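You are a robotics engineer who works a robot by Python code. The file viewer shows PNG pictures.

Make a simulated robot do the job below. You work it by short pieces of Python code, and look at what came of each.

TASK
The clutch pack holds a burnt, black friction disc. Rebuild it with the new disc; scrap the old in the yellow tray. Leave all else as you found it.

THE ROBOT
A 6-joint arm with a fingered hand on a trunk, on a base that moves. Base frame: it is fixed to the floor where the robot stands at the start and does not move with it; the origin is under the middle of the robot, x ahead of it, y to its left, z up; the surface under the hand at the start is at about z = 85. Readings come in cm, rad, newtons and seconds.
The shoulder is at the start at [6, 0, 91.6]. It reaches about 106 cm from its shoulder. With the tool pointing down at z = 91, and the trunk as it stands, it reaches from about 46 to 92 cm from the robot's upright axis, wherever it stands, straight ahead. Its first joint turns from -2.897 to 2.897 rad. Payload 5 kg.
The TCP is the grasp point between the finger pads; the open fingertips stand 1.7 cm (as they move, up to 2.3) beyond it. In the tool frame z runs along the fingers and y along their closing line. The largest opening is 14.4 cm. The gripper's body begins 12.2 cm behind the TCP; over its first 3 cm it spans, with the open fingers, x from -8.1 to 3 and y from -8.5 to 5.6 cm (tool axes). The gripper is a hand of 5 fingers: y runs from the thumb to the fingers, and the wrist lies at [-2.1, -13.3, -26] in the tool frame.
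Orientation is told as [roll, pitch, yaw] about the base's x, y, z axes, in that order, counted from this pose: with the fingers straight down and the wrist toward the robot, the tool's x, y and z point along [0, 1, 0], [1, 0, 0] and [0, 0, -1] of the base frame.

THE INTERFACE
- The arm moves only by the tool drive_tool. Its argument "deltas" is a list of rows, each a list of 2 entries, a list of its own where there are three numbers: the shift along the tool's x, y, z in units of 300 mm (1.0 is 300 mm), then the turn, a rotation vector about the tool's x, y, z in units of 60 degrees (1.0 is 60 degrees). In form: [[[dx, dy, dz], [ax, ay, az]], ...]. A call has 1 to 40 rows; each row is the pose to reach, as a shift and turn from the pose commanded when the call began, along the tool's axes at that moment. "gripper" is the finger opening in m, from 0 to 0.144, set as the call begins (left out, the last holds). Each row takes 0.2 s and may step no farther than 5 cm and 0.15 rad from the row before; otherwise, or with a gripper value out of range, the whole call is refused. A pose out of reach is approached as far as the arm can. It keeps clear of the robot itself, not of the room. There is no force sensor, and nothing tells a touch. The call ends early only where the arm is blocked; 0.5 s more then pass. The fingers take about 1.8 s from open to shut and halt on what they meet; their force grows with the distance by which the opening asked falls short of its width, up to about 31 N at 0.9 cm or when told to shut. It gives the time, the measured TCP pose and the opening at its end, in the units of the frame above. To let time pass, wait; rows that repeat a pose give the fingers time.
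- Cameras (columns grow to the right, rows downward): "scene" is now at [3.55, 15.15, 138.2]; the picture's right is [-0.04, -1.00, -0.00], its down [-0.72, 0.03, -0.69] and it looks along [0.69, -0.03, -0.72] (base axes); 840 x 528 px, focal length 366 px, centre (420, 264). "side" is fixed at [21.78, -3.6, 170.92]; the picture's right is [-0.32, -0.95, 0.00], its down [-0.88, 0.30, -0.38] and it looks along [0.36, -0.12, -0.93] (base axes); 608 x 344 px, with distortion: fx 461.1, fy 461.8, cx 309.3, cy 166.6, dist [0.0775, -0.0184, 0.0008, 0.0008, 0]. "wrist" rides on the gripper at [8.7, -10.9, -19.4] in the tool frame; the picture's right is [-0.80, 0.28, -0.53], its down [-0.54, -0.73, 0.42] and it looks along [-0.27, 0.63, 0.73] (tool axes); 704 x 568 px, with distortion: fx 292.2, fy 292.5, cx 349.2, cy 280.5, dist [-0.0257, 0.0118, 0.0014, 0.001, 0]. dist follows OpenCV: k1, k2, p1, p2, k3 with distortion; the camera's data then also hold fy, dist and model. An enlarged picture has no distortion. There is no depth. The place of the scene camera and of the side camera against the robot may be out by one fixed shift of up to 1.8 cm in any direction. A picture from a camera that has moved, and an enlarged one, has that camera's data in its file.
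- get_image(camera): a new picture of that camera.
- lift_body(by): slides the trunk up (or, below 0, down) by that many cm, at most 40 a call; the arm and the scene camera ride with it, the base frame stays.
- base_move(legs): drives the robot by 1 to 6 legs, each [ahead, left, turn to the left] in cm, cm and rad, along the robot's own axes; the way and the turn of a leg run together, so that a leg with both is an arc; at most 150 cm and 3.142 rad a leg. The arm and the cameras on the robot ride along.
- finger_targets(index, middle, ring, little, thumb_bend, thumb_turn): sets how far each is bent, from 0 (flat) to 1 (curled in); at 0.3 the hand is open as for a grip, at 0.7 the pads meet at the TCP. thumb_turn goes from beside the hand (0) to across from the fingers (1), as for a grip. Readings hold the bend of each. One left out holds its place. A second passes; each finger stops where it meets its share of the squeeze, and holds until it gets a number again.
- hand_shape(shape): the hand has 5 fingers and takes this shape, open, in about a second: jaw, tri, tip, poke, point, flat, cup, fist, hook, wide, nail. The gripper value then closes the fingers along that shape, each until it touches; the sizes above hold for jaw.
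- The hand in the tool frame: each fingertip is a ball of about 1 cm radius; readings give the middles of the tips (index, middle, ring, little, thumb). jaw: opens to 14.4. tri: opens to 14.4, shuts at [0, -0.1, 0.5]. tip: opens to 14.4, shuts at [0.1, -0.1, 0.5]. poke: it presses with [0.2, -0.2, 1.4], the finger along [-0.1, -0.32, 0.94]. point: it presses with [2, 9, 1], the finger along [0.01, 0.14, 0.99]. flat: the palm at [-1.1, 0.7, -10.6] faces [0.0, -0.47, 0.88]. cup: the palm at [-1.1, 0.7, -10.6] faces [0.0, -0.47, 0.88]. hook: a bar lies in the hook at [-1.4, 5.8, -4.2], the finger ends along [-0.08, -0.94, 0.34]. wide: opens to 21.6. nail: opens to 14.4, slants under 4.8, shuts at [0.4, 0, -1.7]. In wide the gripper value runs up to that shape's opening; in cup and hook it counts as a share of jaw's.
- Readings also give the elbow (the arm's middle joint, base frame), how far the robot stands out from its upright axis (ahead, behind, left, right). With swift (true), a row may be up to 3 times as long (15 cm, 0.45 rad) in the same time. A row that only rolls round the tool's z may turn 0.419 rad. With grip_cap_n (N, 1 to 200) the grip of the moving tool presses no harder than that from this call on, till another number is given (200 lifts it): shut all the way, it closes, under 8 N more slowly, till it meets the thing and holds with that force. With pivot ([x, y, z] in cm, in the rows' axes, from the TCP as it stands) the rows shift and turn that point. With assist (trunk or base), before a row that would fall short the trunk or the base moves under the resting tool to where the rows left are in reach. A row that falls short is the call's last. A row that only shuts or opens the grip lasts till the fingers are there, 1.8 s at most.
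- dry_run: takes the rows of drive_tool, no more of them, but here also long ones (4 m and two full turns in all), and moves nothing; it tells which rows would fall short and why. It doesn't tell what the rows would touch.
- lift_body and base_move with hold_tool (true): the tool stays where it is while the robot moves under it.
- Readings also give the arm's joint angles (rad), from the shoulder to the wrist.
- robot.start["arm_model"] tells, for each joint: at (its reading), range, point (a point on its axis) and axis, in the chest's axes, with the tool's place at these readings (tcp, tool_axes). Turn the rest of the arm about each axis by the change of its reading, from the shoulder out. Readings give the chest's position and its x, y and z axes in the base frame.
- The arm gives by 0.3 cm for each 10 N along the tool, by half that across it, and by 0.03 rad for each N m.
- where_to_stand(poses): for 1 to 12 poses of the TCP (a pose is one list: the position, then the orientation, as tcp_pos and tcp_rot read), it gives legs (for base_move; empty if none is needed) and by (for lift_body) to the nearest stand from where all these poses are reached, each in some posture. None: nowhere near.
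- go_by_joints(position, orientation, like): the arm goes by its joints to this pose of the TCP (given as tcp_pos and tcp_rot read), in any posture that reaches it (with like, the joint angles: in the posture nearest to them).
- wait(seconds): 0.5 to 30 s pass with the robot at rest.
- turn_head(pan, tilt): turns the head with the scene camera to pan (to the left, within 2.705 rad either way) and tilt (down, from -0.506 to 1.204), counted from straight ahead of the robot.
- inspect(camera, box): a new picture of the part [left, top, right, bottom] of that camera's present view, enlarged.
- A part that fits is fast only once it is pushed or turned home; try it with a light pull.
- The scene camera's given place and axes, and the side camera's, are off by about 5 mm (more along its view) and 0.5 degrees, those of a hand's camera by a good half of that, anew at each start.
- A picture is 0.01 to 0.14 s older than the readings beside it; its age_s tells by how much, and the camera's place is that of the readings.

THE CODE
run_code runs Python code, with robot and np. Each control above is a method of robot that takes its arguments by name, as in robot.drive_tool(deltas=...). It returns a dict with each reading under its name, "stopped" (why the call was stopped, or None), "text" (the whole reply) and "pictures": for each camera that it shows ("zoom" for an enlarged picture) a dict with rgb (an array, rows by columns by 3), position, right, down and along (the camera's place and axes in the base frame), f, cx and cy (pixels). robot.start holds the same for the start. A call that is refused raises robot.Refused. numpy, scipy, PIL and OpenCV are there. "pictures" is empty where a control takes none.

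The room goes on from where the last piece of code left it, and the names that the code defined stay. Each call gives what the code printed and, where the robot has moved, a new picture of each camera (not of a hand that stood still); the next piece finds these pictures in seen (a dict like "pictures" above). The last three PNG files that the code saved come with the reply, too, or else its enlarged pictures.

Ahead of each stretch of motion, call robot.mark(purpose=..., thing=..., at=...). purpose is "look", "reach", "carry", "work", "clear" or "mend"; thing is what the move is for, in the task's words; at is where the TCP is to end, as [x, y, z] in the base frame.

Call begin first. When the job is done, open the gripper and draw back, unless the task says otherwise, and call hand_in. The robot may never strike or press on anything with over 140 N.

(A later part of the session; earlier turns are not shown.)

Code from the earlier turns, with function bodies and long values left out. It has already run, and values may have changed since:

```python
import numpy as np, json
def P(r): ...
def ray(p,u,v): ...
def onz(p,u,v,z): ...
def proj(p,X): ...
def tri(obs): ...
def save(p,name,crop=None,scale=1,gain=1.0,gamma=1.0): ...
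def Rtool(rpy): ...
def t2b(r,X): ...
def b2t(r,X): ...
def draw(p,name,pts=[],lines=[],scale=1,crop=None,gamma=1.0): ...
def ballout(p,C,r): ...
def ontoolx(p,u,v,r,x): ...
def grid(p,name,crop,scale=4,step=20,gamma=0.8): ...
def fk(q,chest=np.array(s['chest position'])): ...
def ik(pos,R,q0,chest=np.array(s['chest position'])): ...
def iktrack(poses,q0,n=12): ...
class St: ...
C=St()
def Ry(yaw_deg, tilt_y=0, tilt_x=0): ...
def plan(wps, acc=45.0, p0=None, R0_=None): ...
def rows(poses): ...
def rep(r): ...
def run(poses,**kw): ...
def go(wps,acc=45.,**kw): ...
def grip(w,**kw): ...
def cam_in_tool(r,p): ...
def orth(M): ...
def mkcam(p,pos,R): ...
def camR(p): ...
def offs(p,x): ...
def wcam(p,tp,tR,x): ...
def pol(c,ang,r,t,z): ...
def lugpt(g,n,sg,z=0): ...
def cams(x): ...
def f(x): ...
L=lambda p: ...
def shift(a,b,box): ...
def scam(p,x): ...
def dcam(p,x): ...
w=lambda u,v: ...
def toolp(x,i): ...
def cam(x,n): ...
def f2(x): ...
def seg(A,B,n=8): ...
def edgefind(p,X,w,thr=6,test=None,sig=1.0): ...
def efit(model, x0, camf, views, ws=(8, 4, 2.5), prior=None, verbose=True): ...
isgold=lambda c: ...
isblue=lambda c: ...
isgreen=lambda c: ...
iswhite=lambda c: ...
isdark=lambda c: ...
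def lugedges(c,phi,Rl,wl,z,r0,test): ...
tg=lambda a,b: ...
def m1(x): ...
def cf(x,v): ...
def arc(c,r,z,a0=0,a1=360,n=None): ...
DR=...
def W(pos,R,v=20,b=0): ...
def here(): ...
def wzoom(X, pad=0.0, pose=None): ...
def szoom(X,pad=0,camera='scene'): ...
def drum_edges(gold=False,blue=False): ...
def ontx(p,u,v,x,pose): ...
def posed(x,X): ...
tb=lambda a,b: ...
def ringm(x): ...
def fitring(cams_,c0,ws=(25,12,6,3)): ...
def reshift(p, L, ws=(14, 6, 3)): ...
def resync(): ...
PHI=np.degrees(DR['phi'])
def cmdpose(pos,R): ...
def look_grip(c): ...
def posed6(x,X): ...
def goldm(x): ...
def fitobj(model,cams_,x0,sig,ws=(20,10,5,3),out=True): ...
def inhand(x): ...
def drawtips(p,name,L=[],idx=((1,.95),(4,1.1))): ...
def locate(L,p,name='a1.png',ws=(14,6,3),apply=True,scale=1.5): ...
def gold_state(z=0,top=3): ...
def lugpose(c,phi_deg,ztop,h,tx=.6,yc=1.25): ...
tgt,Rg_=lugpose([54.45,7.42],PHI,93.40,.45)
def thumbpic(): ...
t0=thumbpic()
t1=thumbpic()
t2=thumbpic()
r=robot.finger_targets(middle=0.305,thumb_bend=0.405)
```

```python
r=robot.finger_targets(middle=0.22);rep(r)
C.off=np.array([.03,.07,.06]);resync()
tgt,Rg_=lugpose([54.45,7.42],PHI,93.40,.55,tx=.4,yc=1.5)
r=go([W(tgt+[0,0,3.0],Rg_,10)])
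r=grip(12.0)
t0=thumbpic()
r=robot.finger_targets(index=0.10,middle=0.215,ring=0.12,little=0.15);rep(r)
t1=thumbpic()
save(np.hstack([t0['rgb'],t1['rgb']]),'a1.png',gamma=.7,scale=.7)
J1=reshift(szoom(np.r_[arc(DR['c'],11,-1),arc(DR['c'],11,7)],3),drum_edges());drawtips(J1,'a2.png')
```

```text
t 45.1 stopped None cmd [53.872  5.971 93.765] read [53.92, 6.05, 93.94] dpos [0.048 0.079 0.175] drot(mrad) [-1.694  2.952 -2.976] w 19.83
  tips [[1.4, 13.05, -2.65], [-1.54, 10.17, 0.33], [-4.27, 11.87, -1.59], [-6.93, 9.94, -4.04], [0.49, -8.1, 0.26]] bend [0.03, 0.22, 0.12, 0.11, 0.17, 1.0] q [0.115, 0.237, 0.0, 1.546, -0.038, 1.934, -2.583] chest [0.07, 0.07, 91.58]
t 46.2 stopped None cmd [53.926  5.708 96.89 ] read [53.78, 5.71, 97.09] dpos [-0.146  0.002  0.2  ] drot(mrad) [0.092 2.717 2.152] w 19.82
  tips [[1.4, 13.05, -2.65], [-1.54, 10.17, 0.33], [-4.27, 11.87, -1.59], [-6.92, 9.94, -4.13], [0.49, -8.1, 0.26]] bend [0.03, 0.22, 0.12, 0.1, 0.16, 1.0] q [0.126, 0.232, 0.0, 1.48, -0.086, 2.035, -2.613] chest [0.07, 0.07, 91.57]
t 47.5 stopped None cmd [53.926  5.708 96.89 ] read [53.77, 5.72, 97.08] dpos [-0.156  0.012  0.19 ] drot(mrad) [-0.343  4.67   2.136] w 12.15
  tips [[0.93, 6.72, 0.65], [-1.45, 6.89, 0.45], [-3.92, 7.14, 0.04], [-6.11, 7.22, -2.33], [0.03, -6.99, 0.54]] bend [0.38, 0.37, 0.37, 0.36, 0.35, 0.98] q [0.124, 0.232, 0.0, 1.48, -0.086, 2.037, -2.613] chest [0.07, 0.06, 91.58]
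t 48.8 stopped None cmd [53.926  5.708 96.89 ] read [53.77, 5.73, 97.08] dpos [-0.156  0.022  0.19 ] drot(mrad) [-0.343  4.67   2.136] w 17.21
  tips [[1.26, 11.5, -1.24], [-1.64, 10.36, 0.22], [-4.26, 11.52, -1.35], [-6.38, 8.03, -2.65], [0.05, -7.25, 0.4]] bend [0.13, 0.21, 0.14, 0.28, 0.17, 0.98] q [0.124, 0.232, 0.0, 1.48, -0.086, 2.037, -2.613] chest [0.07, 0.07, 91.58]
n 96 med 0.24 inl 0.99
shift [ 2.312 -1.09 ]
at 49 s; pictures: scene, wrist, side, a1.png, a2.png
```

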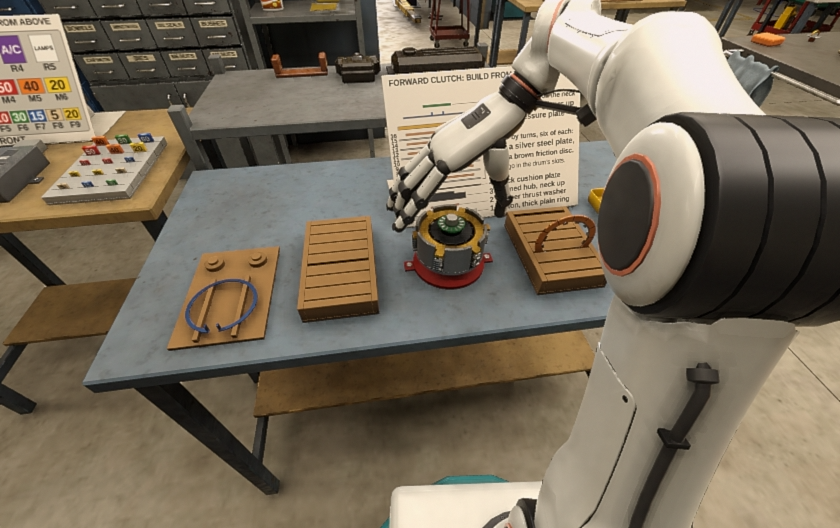

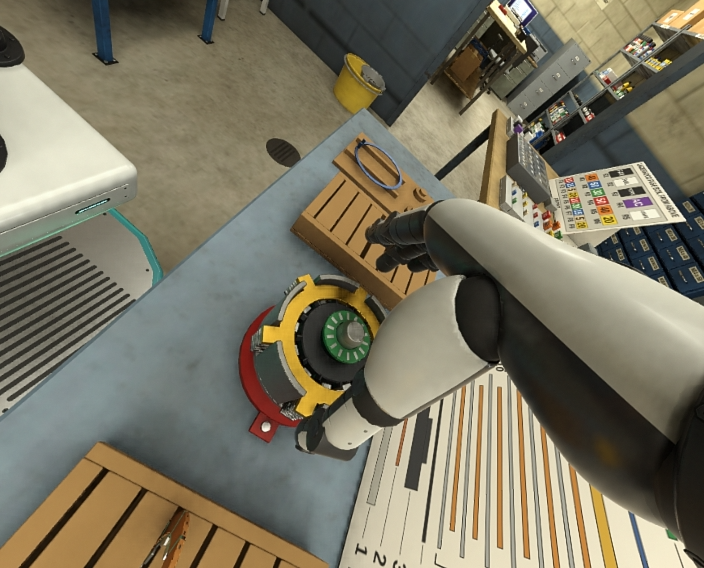

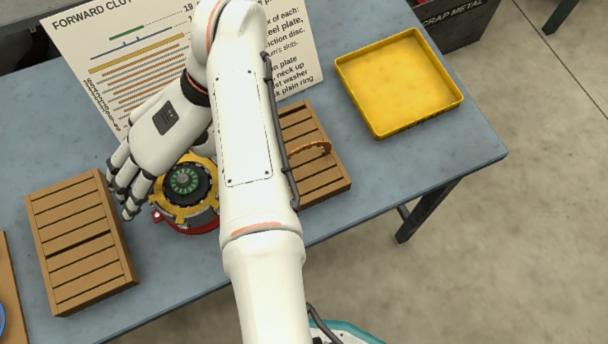

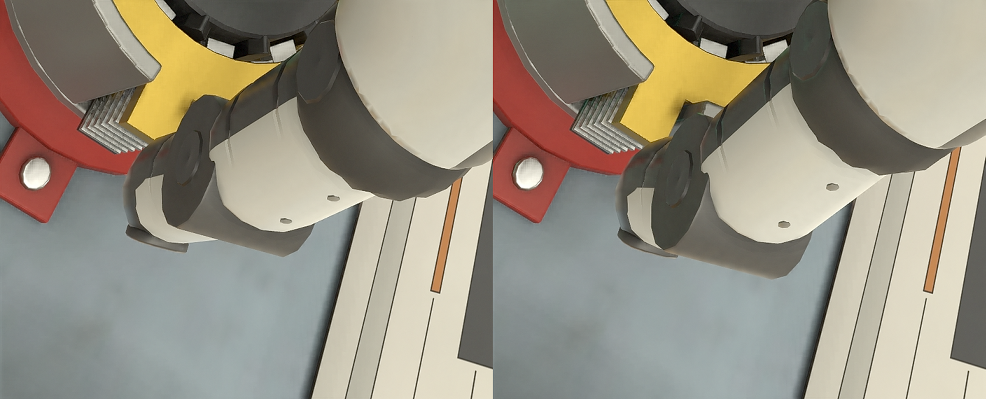

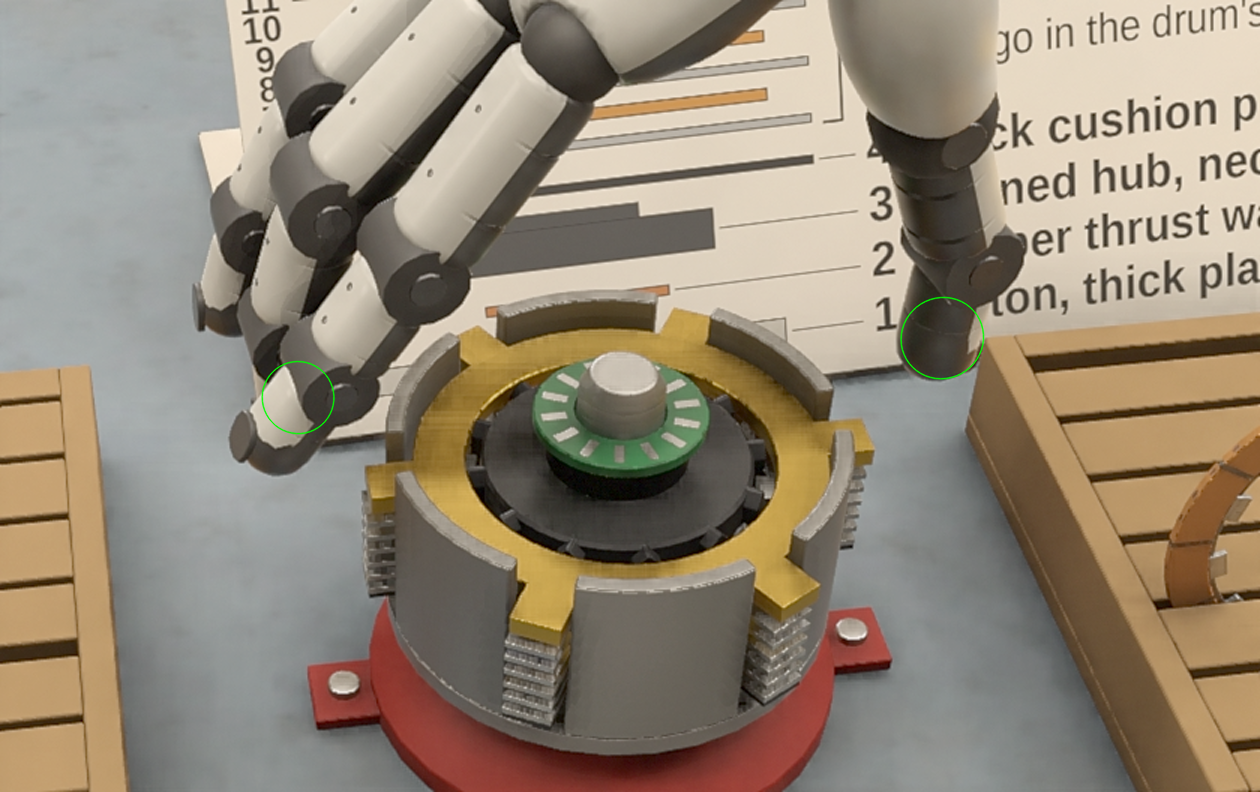

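```python
C.off=np.array([0,.02,.14]);resync()
GC=[54.45,7.40]
t1_,Rg_=lugpose(GC,PHI,93.40,.25,tx=-.4,yc=1.65);tgt,_=lugpose(GC,PHI,93.40,.25,tx=-.4,yc=1.0)
r=go([W(t1_+[0,0,.1],Rg_,8,.4),W(tgt,Rg_,3)],acc=30)
r=robot.finger_targets(middle=0.29);rep(r)
xg,IH=gold_state()
```

```text
t 50.9 stopped None cmd [53.85   6.227 93.51 ] read [53.8, 6.35, 93.67] dpos [-0.05   0.123  0.16 ] drot(mrad) [-1.363 -1.295 -0.742] w 18.05
  tips [[1.45, 12.09, -1.84], [-1.64, 10.36, 0.22], [-4.31, 11.95, -1.53], [-6.72, 9.58, -3.82], [0.02, -7.33, 0.44]] bend [0.09, 0.21, 0.12, 0.14, 0.12, 1.0] q [0.12, 0.23, 0.0, 1.567, -0.012, 1.922, -2.594] chest [0.07, 0.06, 91.57]
t 52.2 stopped None cmd [53.85   6.227 93.51 ] read [53.79, 6.4, 93.65] dpos [-0.06   0.173  0.14 ] drot(mrad) [-1.363 -1.295 -0.742] w 18.16
  tips [[1.4, 12.21, -1.84], [-1.56, 8.72, 0.53], [-4.31, 11.95, -1.53], [-6.72, 9.58, -3.82], [0.02, -7.33, 0.44]] bend [0.09, 0.28, 0.12, 0.14, 0.09, 1.0] q [0.12, 0.23, 0.0, 1.567, -0.012, 1.922, -2.595] chest [0.07, 0.07, 91.58]
n 115 med 0.14 inl 0.9
tool corr [-0.018  0.131 -0.044] [-0.837 -0.952  0.014] off [-0.018  0.151  0.096] offR [ 0.8   -3.246 -2.728]
n 53 med 0.32 inl 1.0
shift [ 3.363 -1.281]
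n 218 med 0.34 inl 0.96
obj [54.452  7.415 93.395] tilt [-0.103  0.112] yaw 96.56233063764356 in tool [-0.821  0.884  0.219]
at 52 s; pictures: scene, wrist, side, a1.png, a2.png
```

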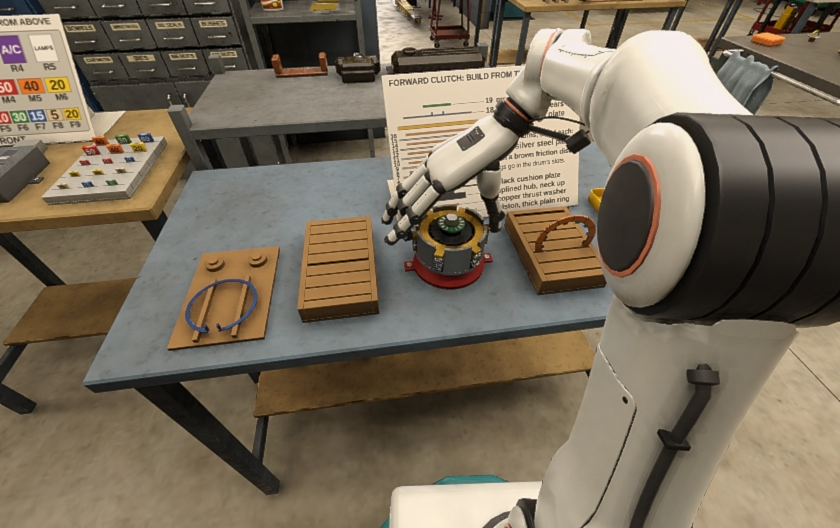

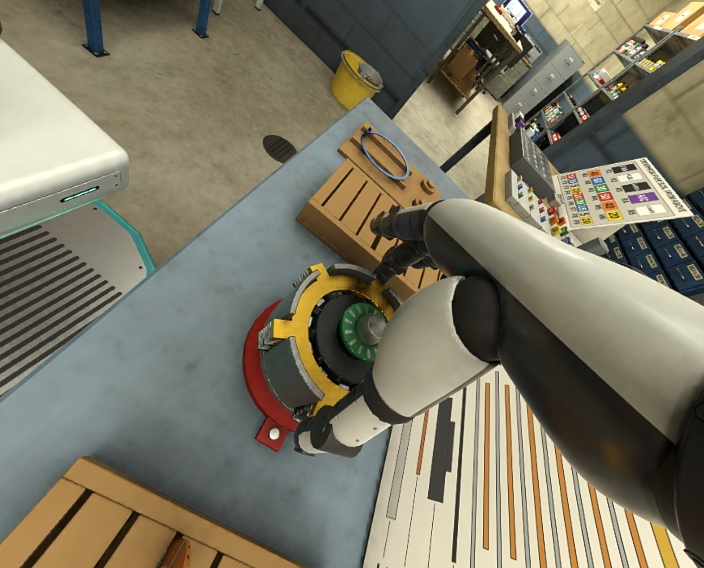

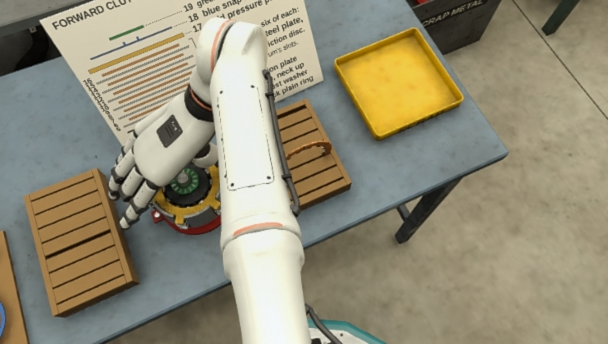

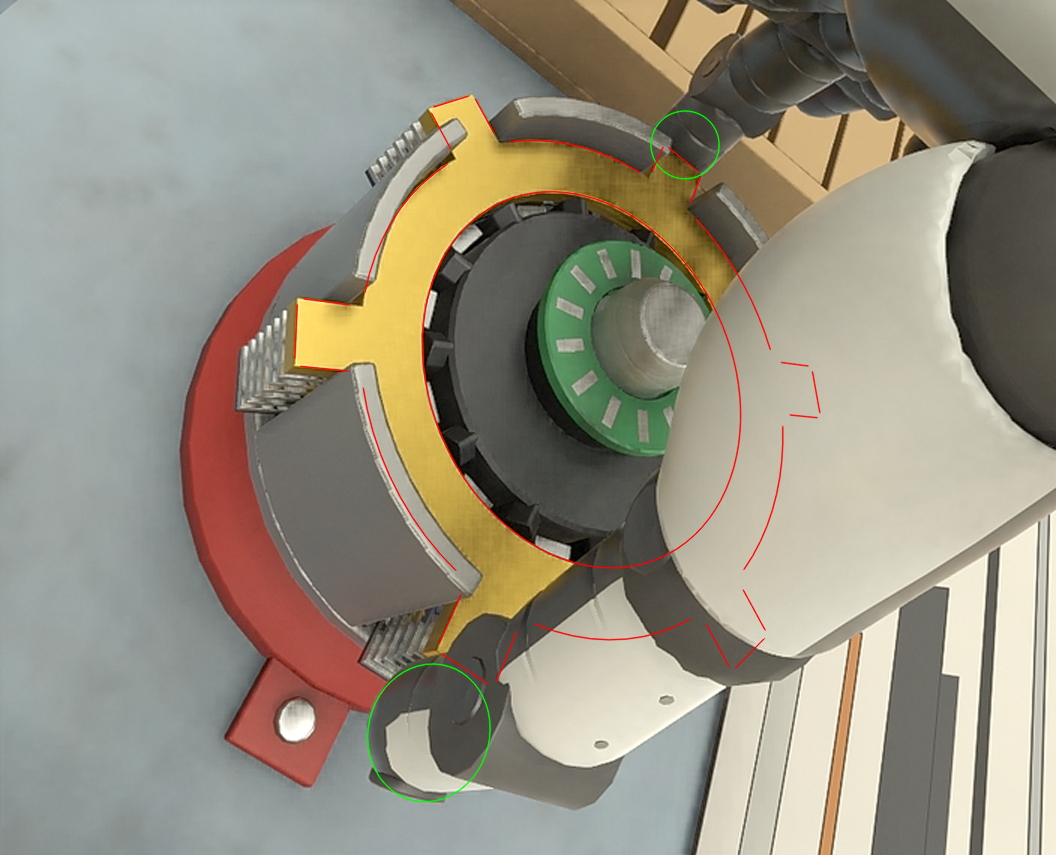

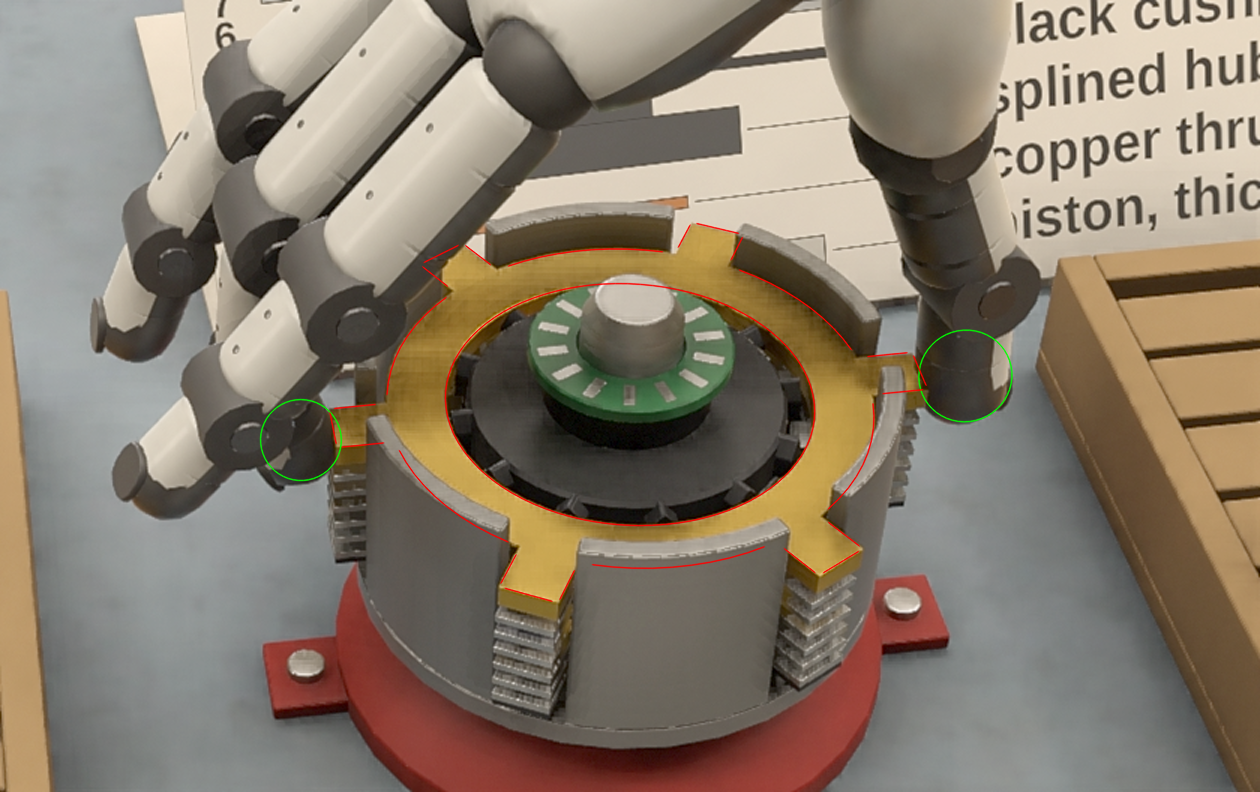

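```python
robot.mark(purpose='carry',thing='gold pressure plate',at=[53,27.5,89.8])
tp,tR=here()
r=go([W(tp+[0,0,1],tR,2.5),W(tp+[0,0,4.6],tR,6)],acc=20)
xg,IH=gold_state(4.6)
```

```text
t 54.1 stopped None cmd [53.85   6.227 98.11 ] read [53.57, 6.29, 98.24] dpos [-0.28   0.063  0.13 ] drot(mrad) [-1.363 -1.295 -0.742] w 18.03
  tips [[1.4, 12.21, -1.84], [-1.56, 8.72, 0.53], [-4.31, 11.95, -1.53], [-6.72, 9.58, -3.82], [-0.05, -7.21, 0.37]] bend [0.09, 0.28, 0.12, 0.14, 0.1, 1.0] q [0.122, 0.218, 0.0, 1.471, -0.077, 2.049, -2.602] chest [0.07, 0.07, 91.57]
n 184 med 0.23 inl 0.97
tool corr [-0.063 -0.127  0.037] [-0.611 -2.202  0.026] off [-0.081  0.024  0.132] offR [ 1.028 -4.496 -2.716]
n 120 med 0.38 inl 0.98
shift [ 2.074 -1.055]
n 45 med 0.76 inl 0.78
obj [54.757  7.578 97.794] tilt [ -5.036 -13.652] yaw 95.1125297693807 in tool [-1.24   1.09   0.462]
at 54 s; pictures: scene, wrist, side, a1.png, a2.png
```

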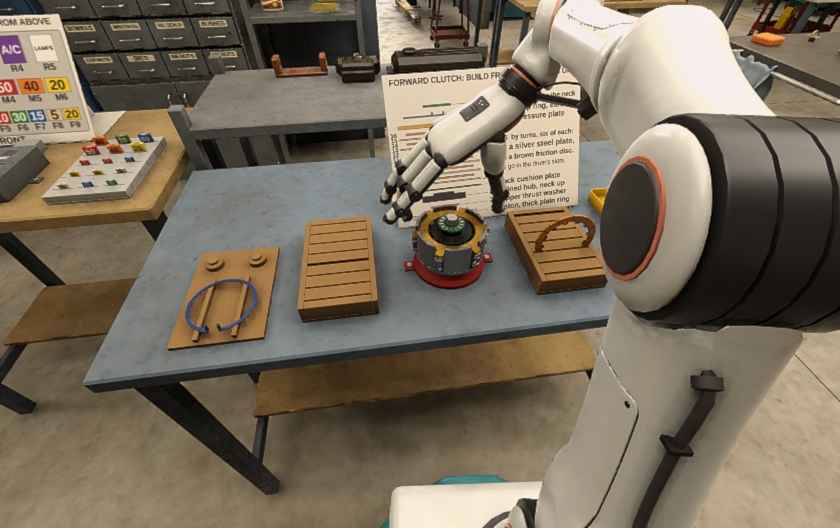

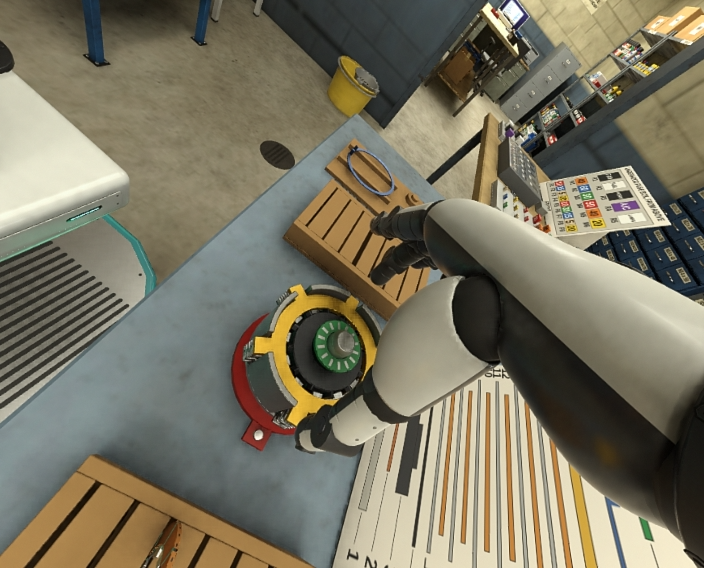

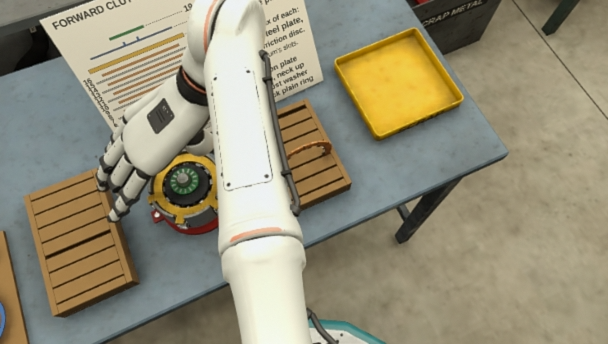

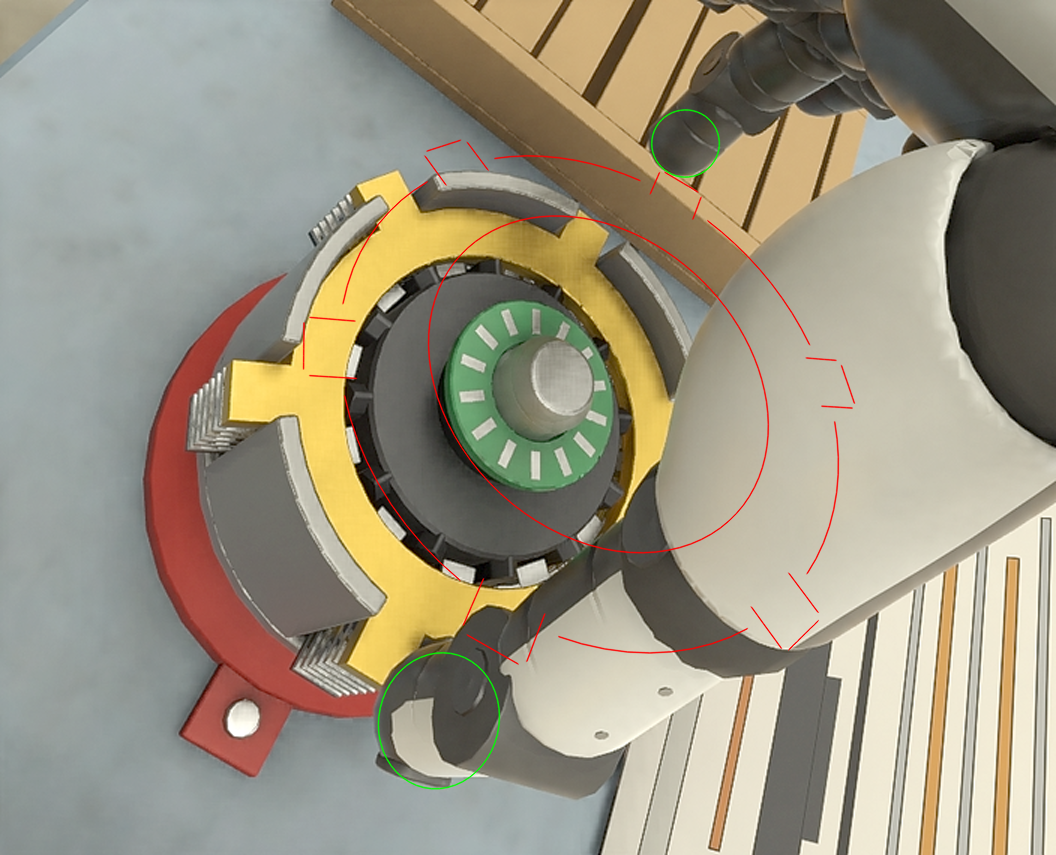

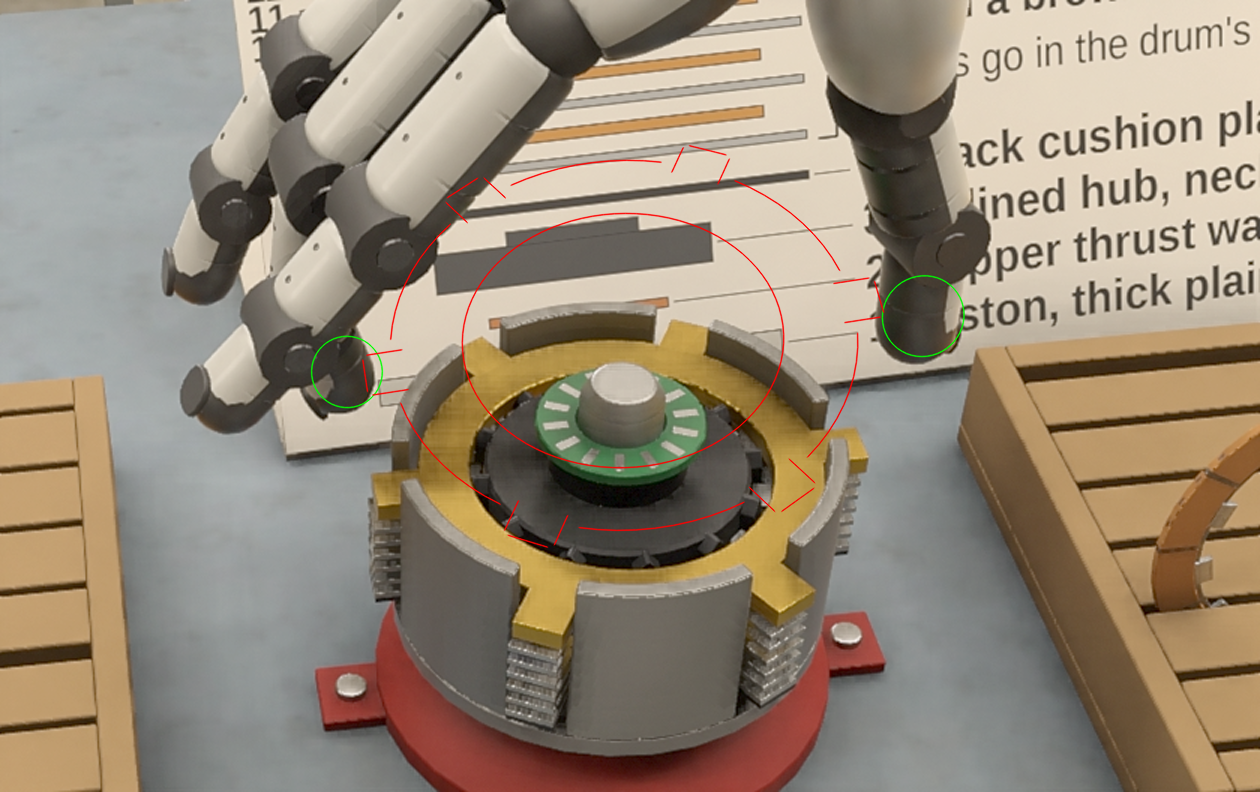

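```python
robot.mark(purpose='mend',thing='gold pressure plate',at=[53.8,6.6,93.65])
r=robot.finger_targets(middle=0.23)
C.off=np.array([-.02,.12,.11]);resync()
GC=[54.45,7.45]
t1_,Rg_=lugpose(GC,PHI,93.40,.22,tx=-.4,yc=1.6);tgt,_=lugpose(GC,PHI,93.40,.22,tx=-.4,yc=.7)
r=go([W(t1_+[0,0,.1],Rg_,9,.4),W(tgt,Rg_,3)],acc=30)
r=robot.finger_targets(middle=0.322);rep(r)
xg,IH=gold_state()
```

```text
t 56.3 stopped None cmd [53.807  6.47  93.51 ] read [53.72, 6.62, 93.59] dpos [-0.087  0.15   0.08 ] drot(mrad) [-6.59  -2.031 -4.595] w 18.25
  tips [[1.4, 12.21, -1.84], [-1.63, 9.85, 0.28], [-4.31, 11.95, -1.53], [-6.72, 9.58, -3.82], [0.06, -7.43, 0.39]] bend [0.09, 0.23, 0.12, 0.14, 0.11, 1.0] q [0.113, 0.236, 0.0, 1.562, -0.016, 1.923, -2.585] chest [0.07, 0.05, 91.58]
t 57.6 stopped None cmd [53.807  6.47  93.51 ] read [53.78, 6.85, 93.55] dpos [-0.027  0.38   0.04 ] drot(mrad) [-2.893 -0.208 -3.592] w 18.6
  tips [[1.4, 12.21, -1.84], [-1.66, 7.96, 0.58], [-4.31, 11.95, -1.53], [-6.72, 9.58, -3.82], [-0.02, -7.78, 0.33]] bend [0.09, 0.31, 0.12, 0.14, 0.06, 1.0] q [0.112, 0.237, 0.0, 1.562, -0.012, 1.925, -2.587] chest [0.08, 0.1, 91.57]
n 109 med 0.2 inl 0.92
tool corr [ 0.041  0.233 -0.145] [-0.532 -0.628 -0.008] off [ 0.021  0.353 -0.035] offR [-0.422 -1.829 -5.601]
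n 58 med 0.42 inl 1.0
shift [ 4.373 -1.421]
n 221 med 0.31 inl 0.96
obj [54.455  7.366 93.394] tilt [-0.132  0.105] yaw 96.61169837287927 in tool [-0.727  0.399  0.082]
at 58 s; pictures: scene, wrist, side, a1.png, a2.png
```

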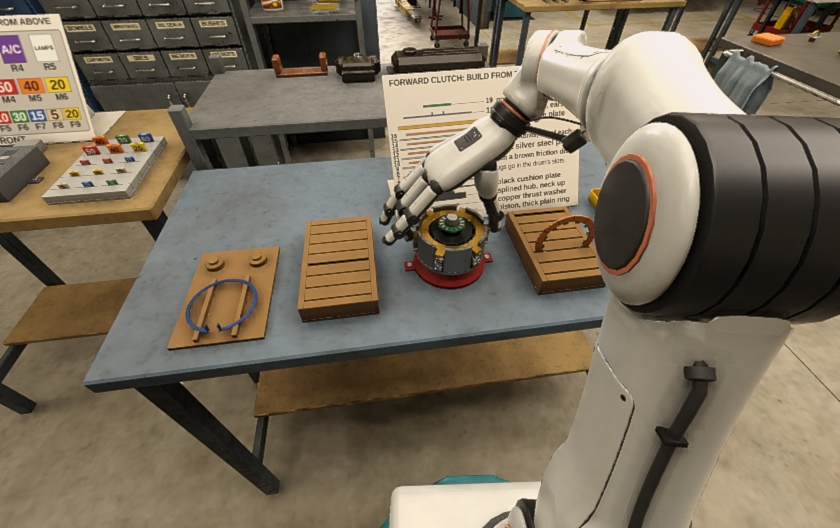

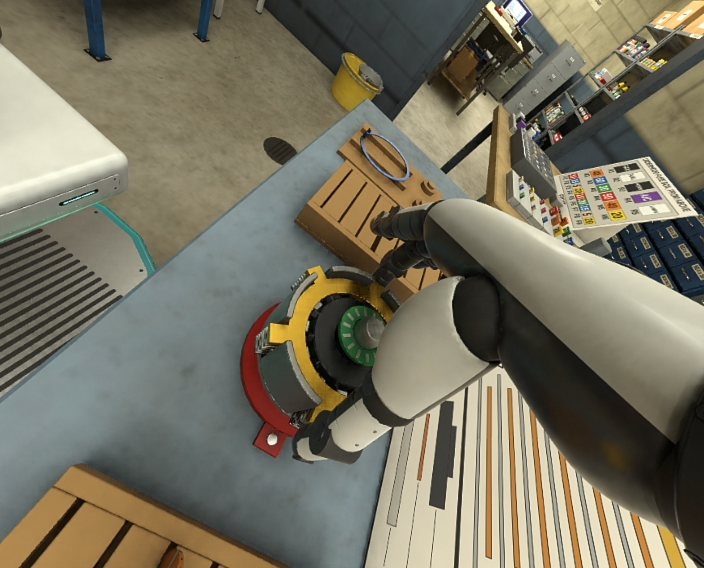

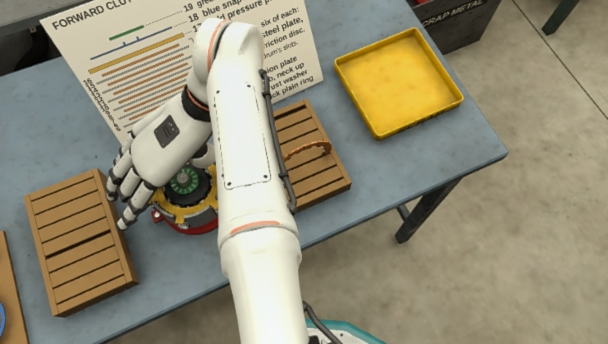

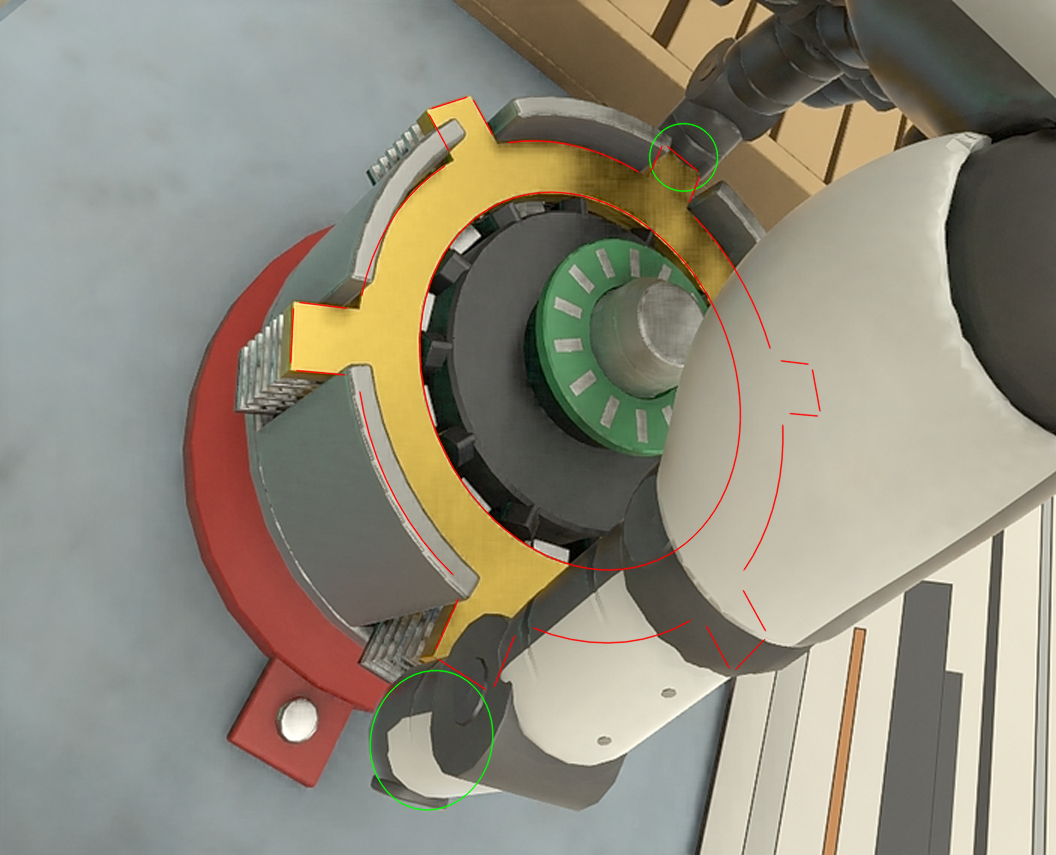

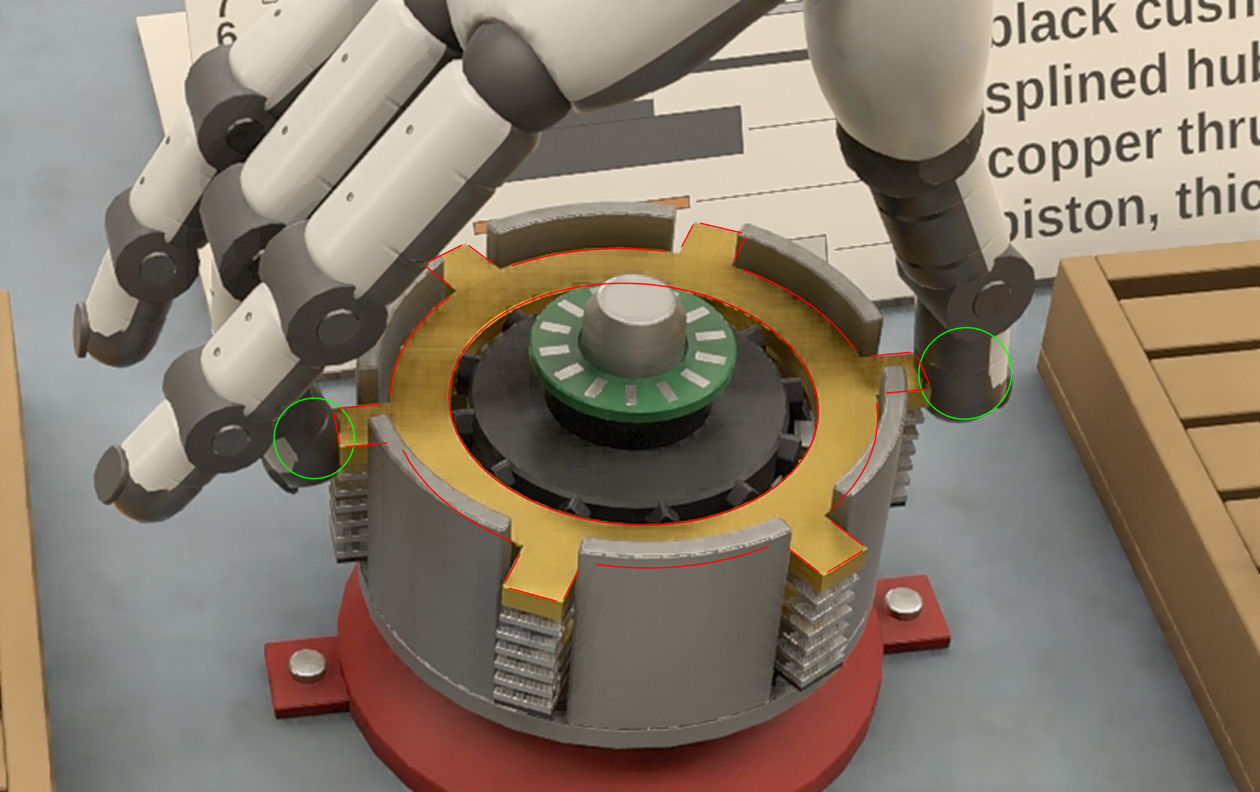

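```python
r=robot.finger_targets(thumb_bend=0.36,thumb_turn=1.0);rep(r)
xg,IH=gold_state()
```

```text
t 58.8 stopped None cmd [53.807  6.47  93.51 ] read [53.68, 7.05, 93.63] dpos [-0.127  0.58   0.12 ] drot(mrad) [-2.769  3.911 -1.572] w 19.85
  tips [[1.4, 12.21, -1.84], [-1.56, 7.88, 0.47], [-4.31, 11.95, -1.53], [-6.72, 9.58, -3.82], [-0.21, -9.01, 0.01]] bend [0.08, 0.32, 0.12, 0.14, 0.16, 1.0] q [0.11, 0.239, 0.0, 1.56, -0.014, 1.93, -2.588] chest [0.07, 0.18, 91.57]
n 125 med 0.25 inl 0.93
tool corr [-0.057  0.123  0.112] [-0.836 -1.365  0.037] off [-0.035  0.476  0.076] offR [-0.598  1.55  -3.531]
n 62 med 0.32 inl 1.0
shift [ 5.35  -1.453]
n 236 med 0.31 inl 0.96
obj [54.449  7.36  93.398] tilt [0.062 0.123] yaw 96.64740184582995 in tool [-0.75   0.26   0.187]
at 59 s; pictures: scene, wrist, side, a1.png, a2.png
```

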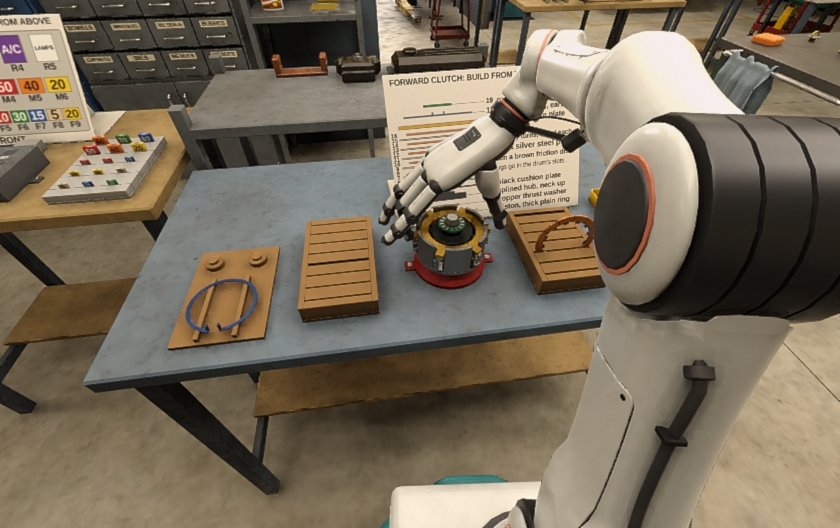

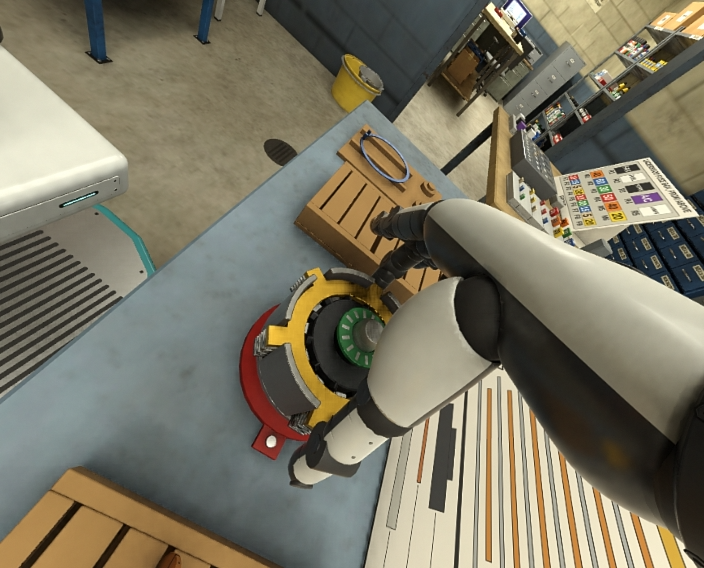

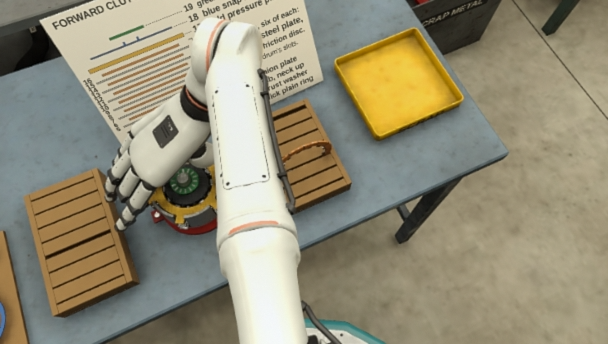

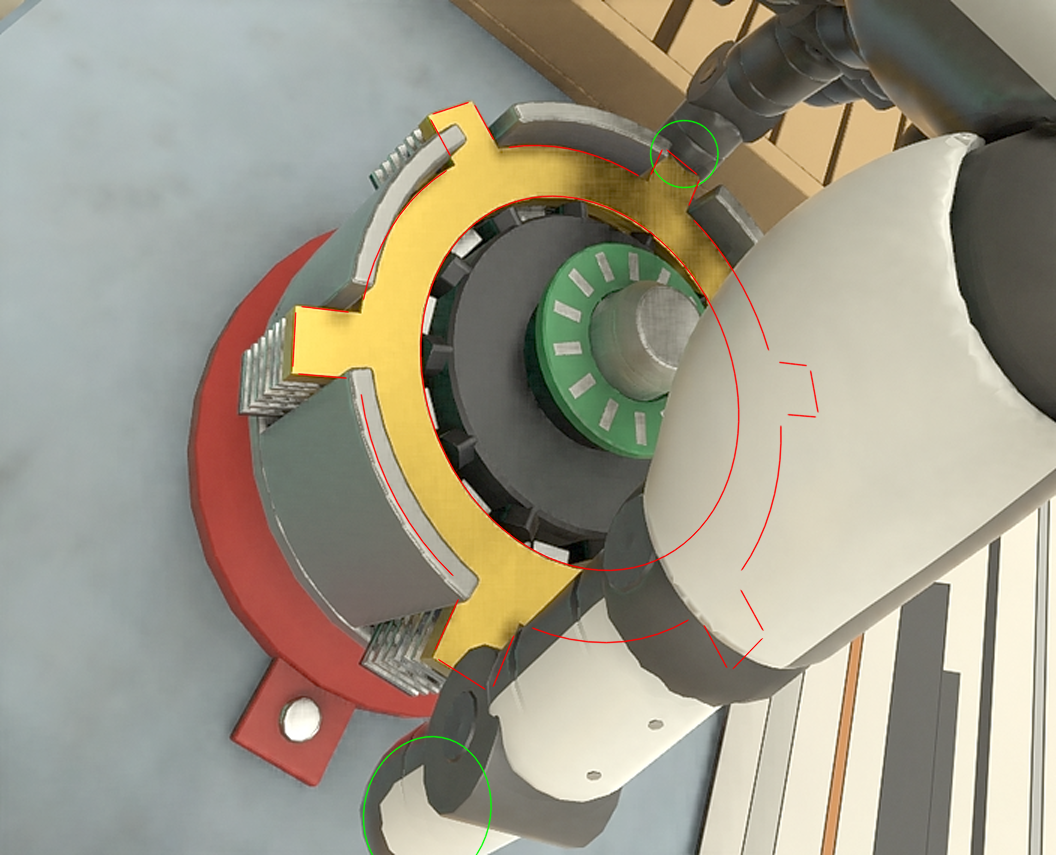

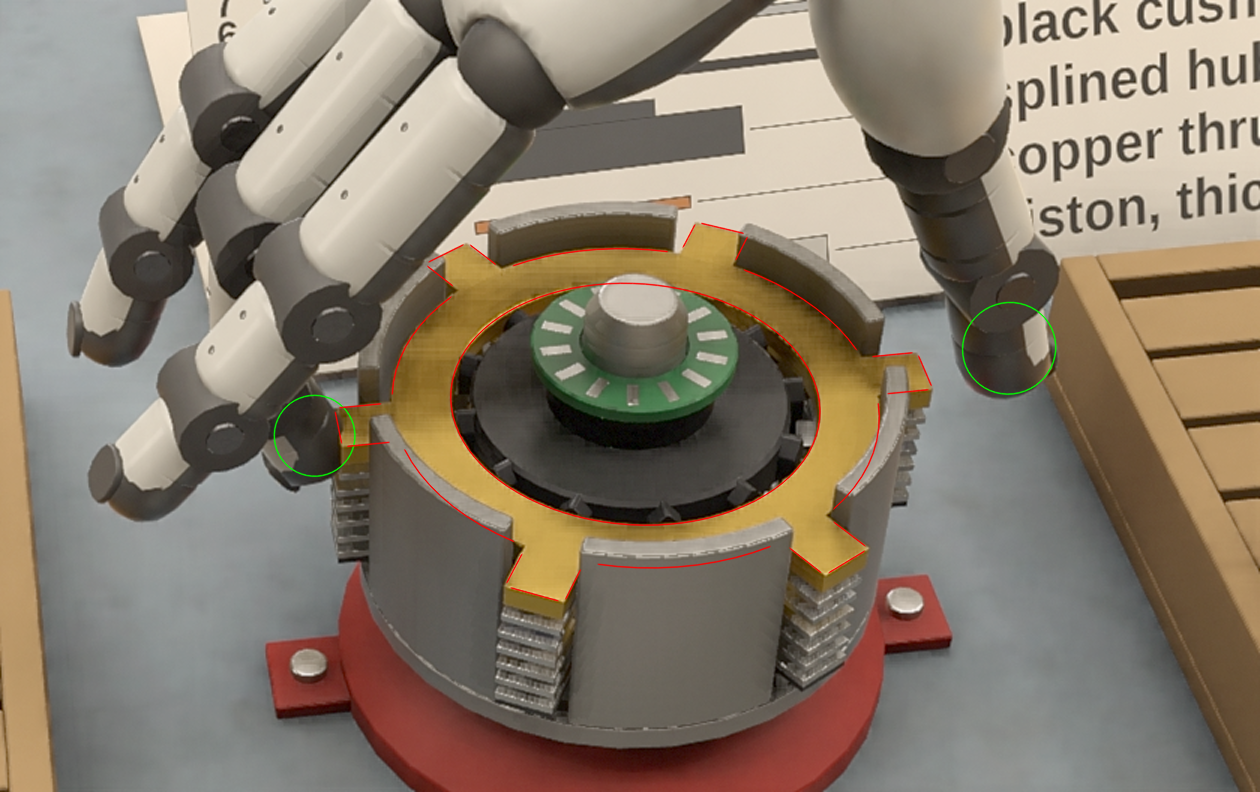

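```python
r=robot.finger_targets(middle=0.23)
C.off=np.array([-.02,.12,.09]);resync()
t1_,Rg_=lugpose(GC,PHI,93.40,.22,tx=-.4,yc=1.5)
r=go([W(t1_+[0,0,3.2],Rg_,10)])
r=grip(12.0)
r=robot.finger_targets(index=0.10,middle=0.225,ring=0.12,little=0.15);rep(r)
t1=thumbpic();save(t1,'a1.png',gamma=.7,scale=.7)
```

```text
t 60.7 stopped None cmd [53.976  5.688 96.73 ] read [53.86, 5.59, 96.85] dpos [-0.116 -0.098  0.12 ] drot(mrad) [-3.441  1.09  -3.443] w 19.86
  tips [[1.4, 12.21, -1.84], [-1.63, 9.94, 0.29], [-4.31, 11.95, -1.53], [-6.72, 9.58, -3.82], [-0.21, -9.16, 0.06]] bend [0.08, 0.23, 0.12, 0.14, 0.16, 1.0] q [0.133, 0.234, 0.0, 1.485, -0.07, 2.033, -2.616] chest [0.21, 0.08, 91.62]
t 61.4 stopped None cmd [53.976  5.688 96.73 ] read [53.85, 5.61, 96.82] dpos [-0.126 -0.078  0.09 ] drot(mrad) [-3.867  3.044 -3.434] w 12.71
  tips [[0.92, 7.21, 0.6], [-1.62, 7.33, 0.56], [-3.91, 7.33, -0.02], [-6.05, 7.2, -2.14], [-0.01, -7.2, 0.41]] bend [0.36, 0.35, 0.36, 0.37, 0.32, 1.0] q [0.131, 0.234, 0.0, 1.485, -0.072, 2.035, -2.615] chest [0.21, 0.08, 91.63]
t 62.8 stopped None cmd [53.976  5.688 96.73 ] read [53.85, 5.61, 96.82] dpos [-0.126 -0.078  0.09 ] drot(mrad) [-3.867  3.044 -3.434] w 16.98
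  tips [[1.3, 11.66, -1.48], [-1.59, 10.23, 0.24], [-4.29, 11.4, -1.35], [-6.41, 8.27, -2.69], [-0.04, -6.69, 0.65]] bend [0.13, 0.22, 0.15, 0.28, 0.32, 0.98] q [0.131, 0.236, 0.0, 1.485, -0.072, 2.035, -2.616] chest [0.21, 0.07, 91.63]
at 63 s; pictures: scene, wrist, side, a1.png
```

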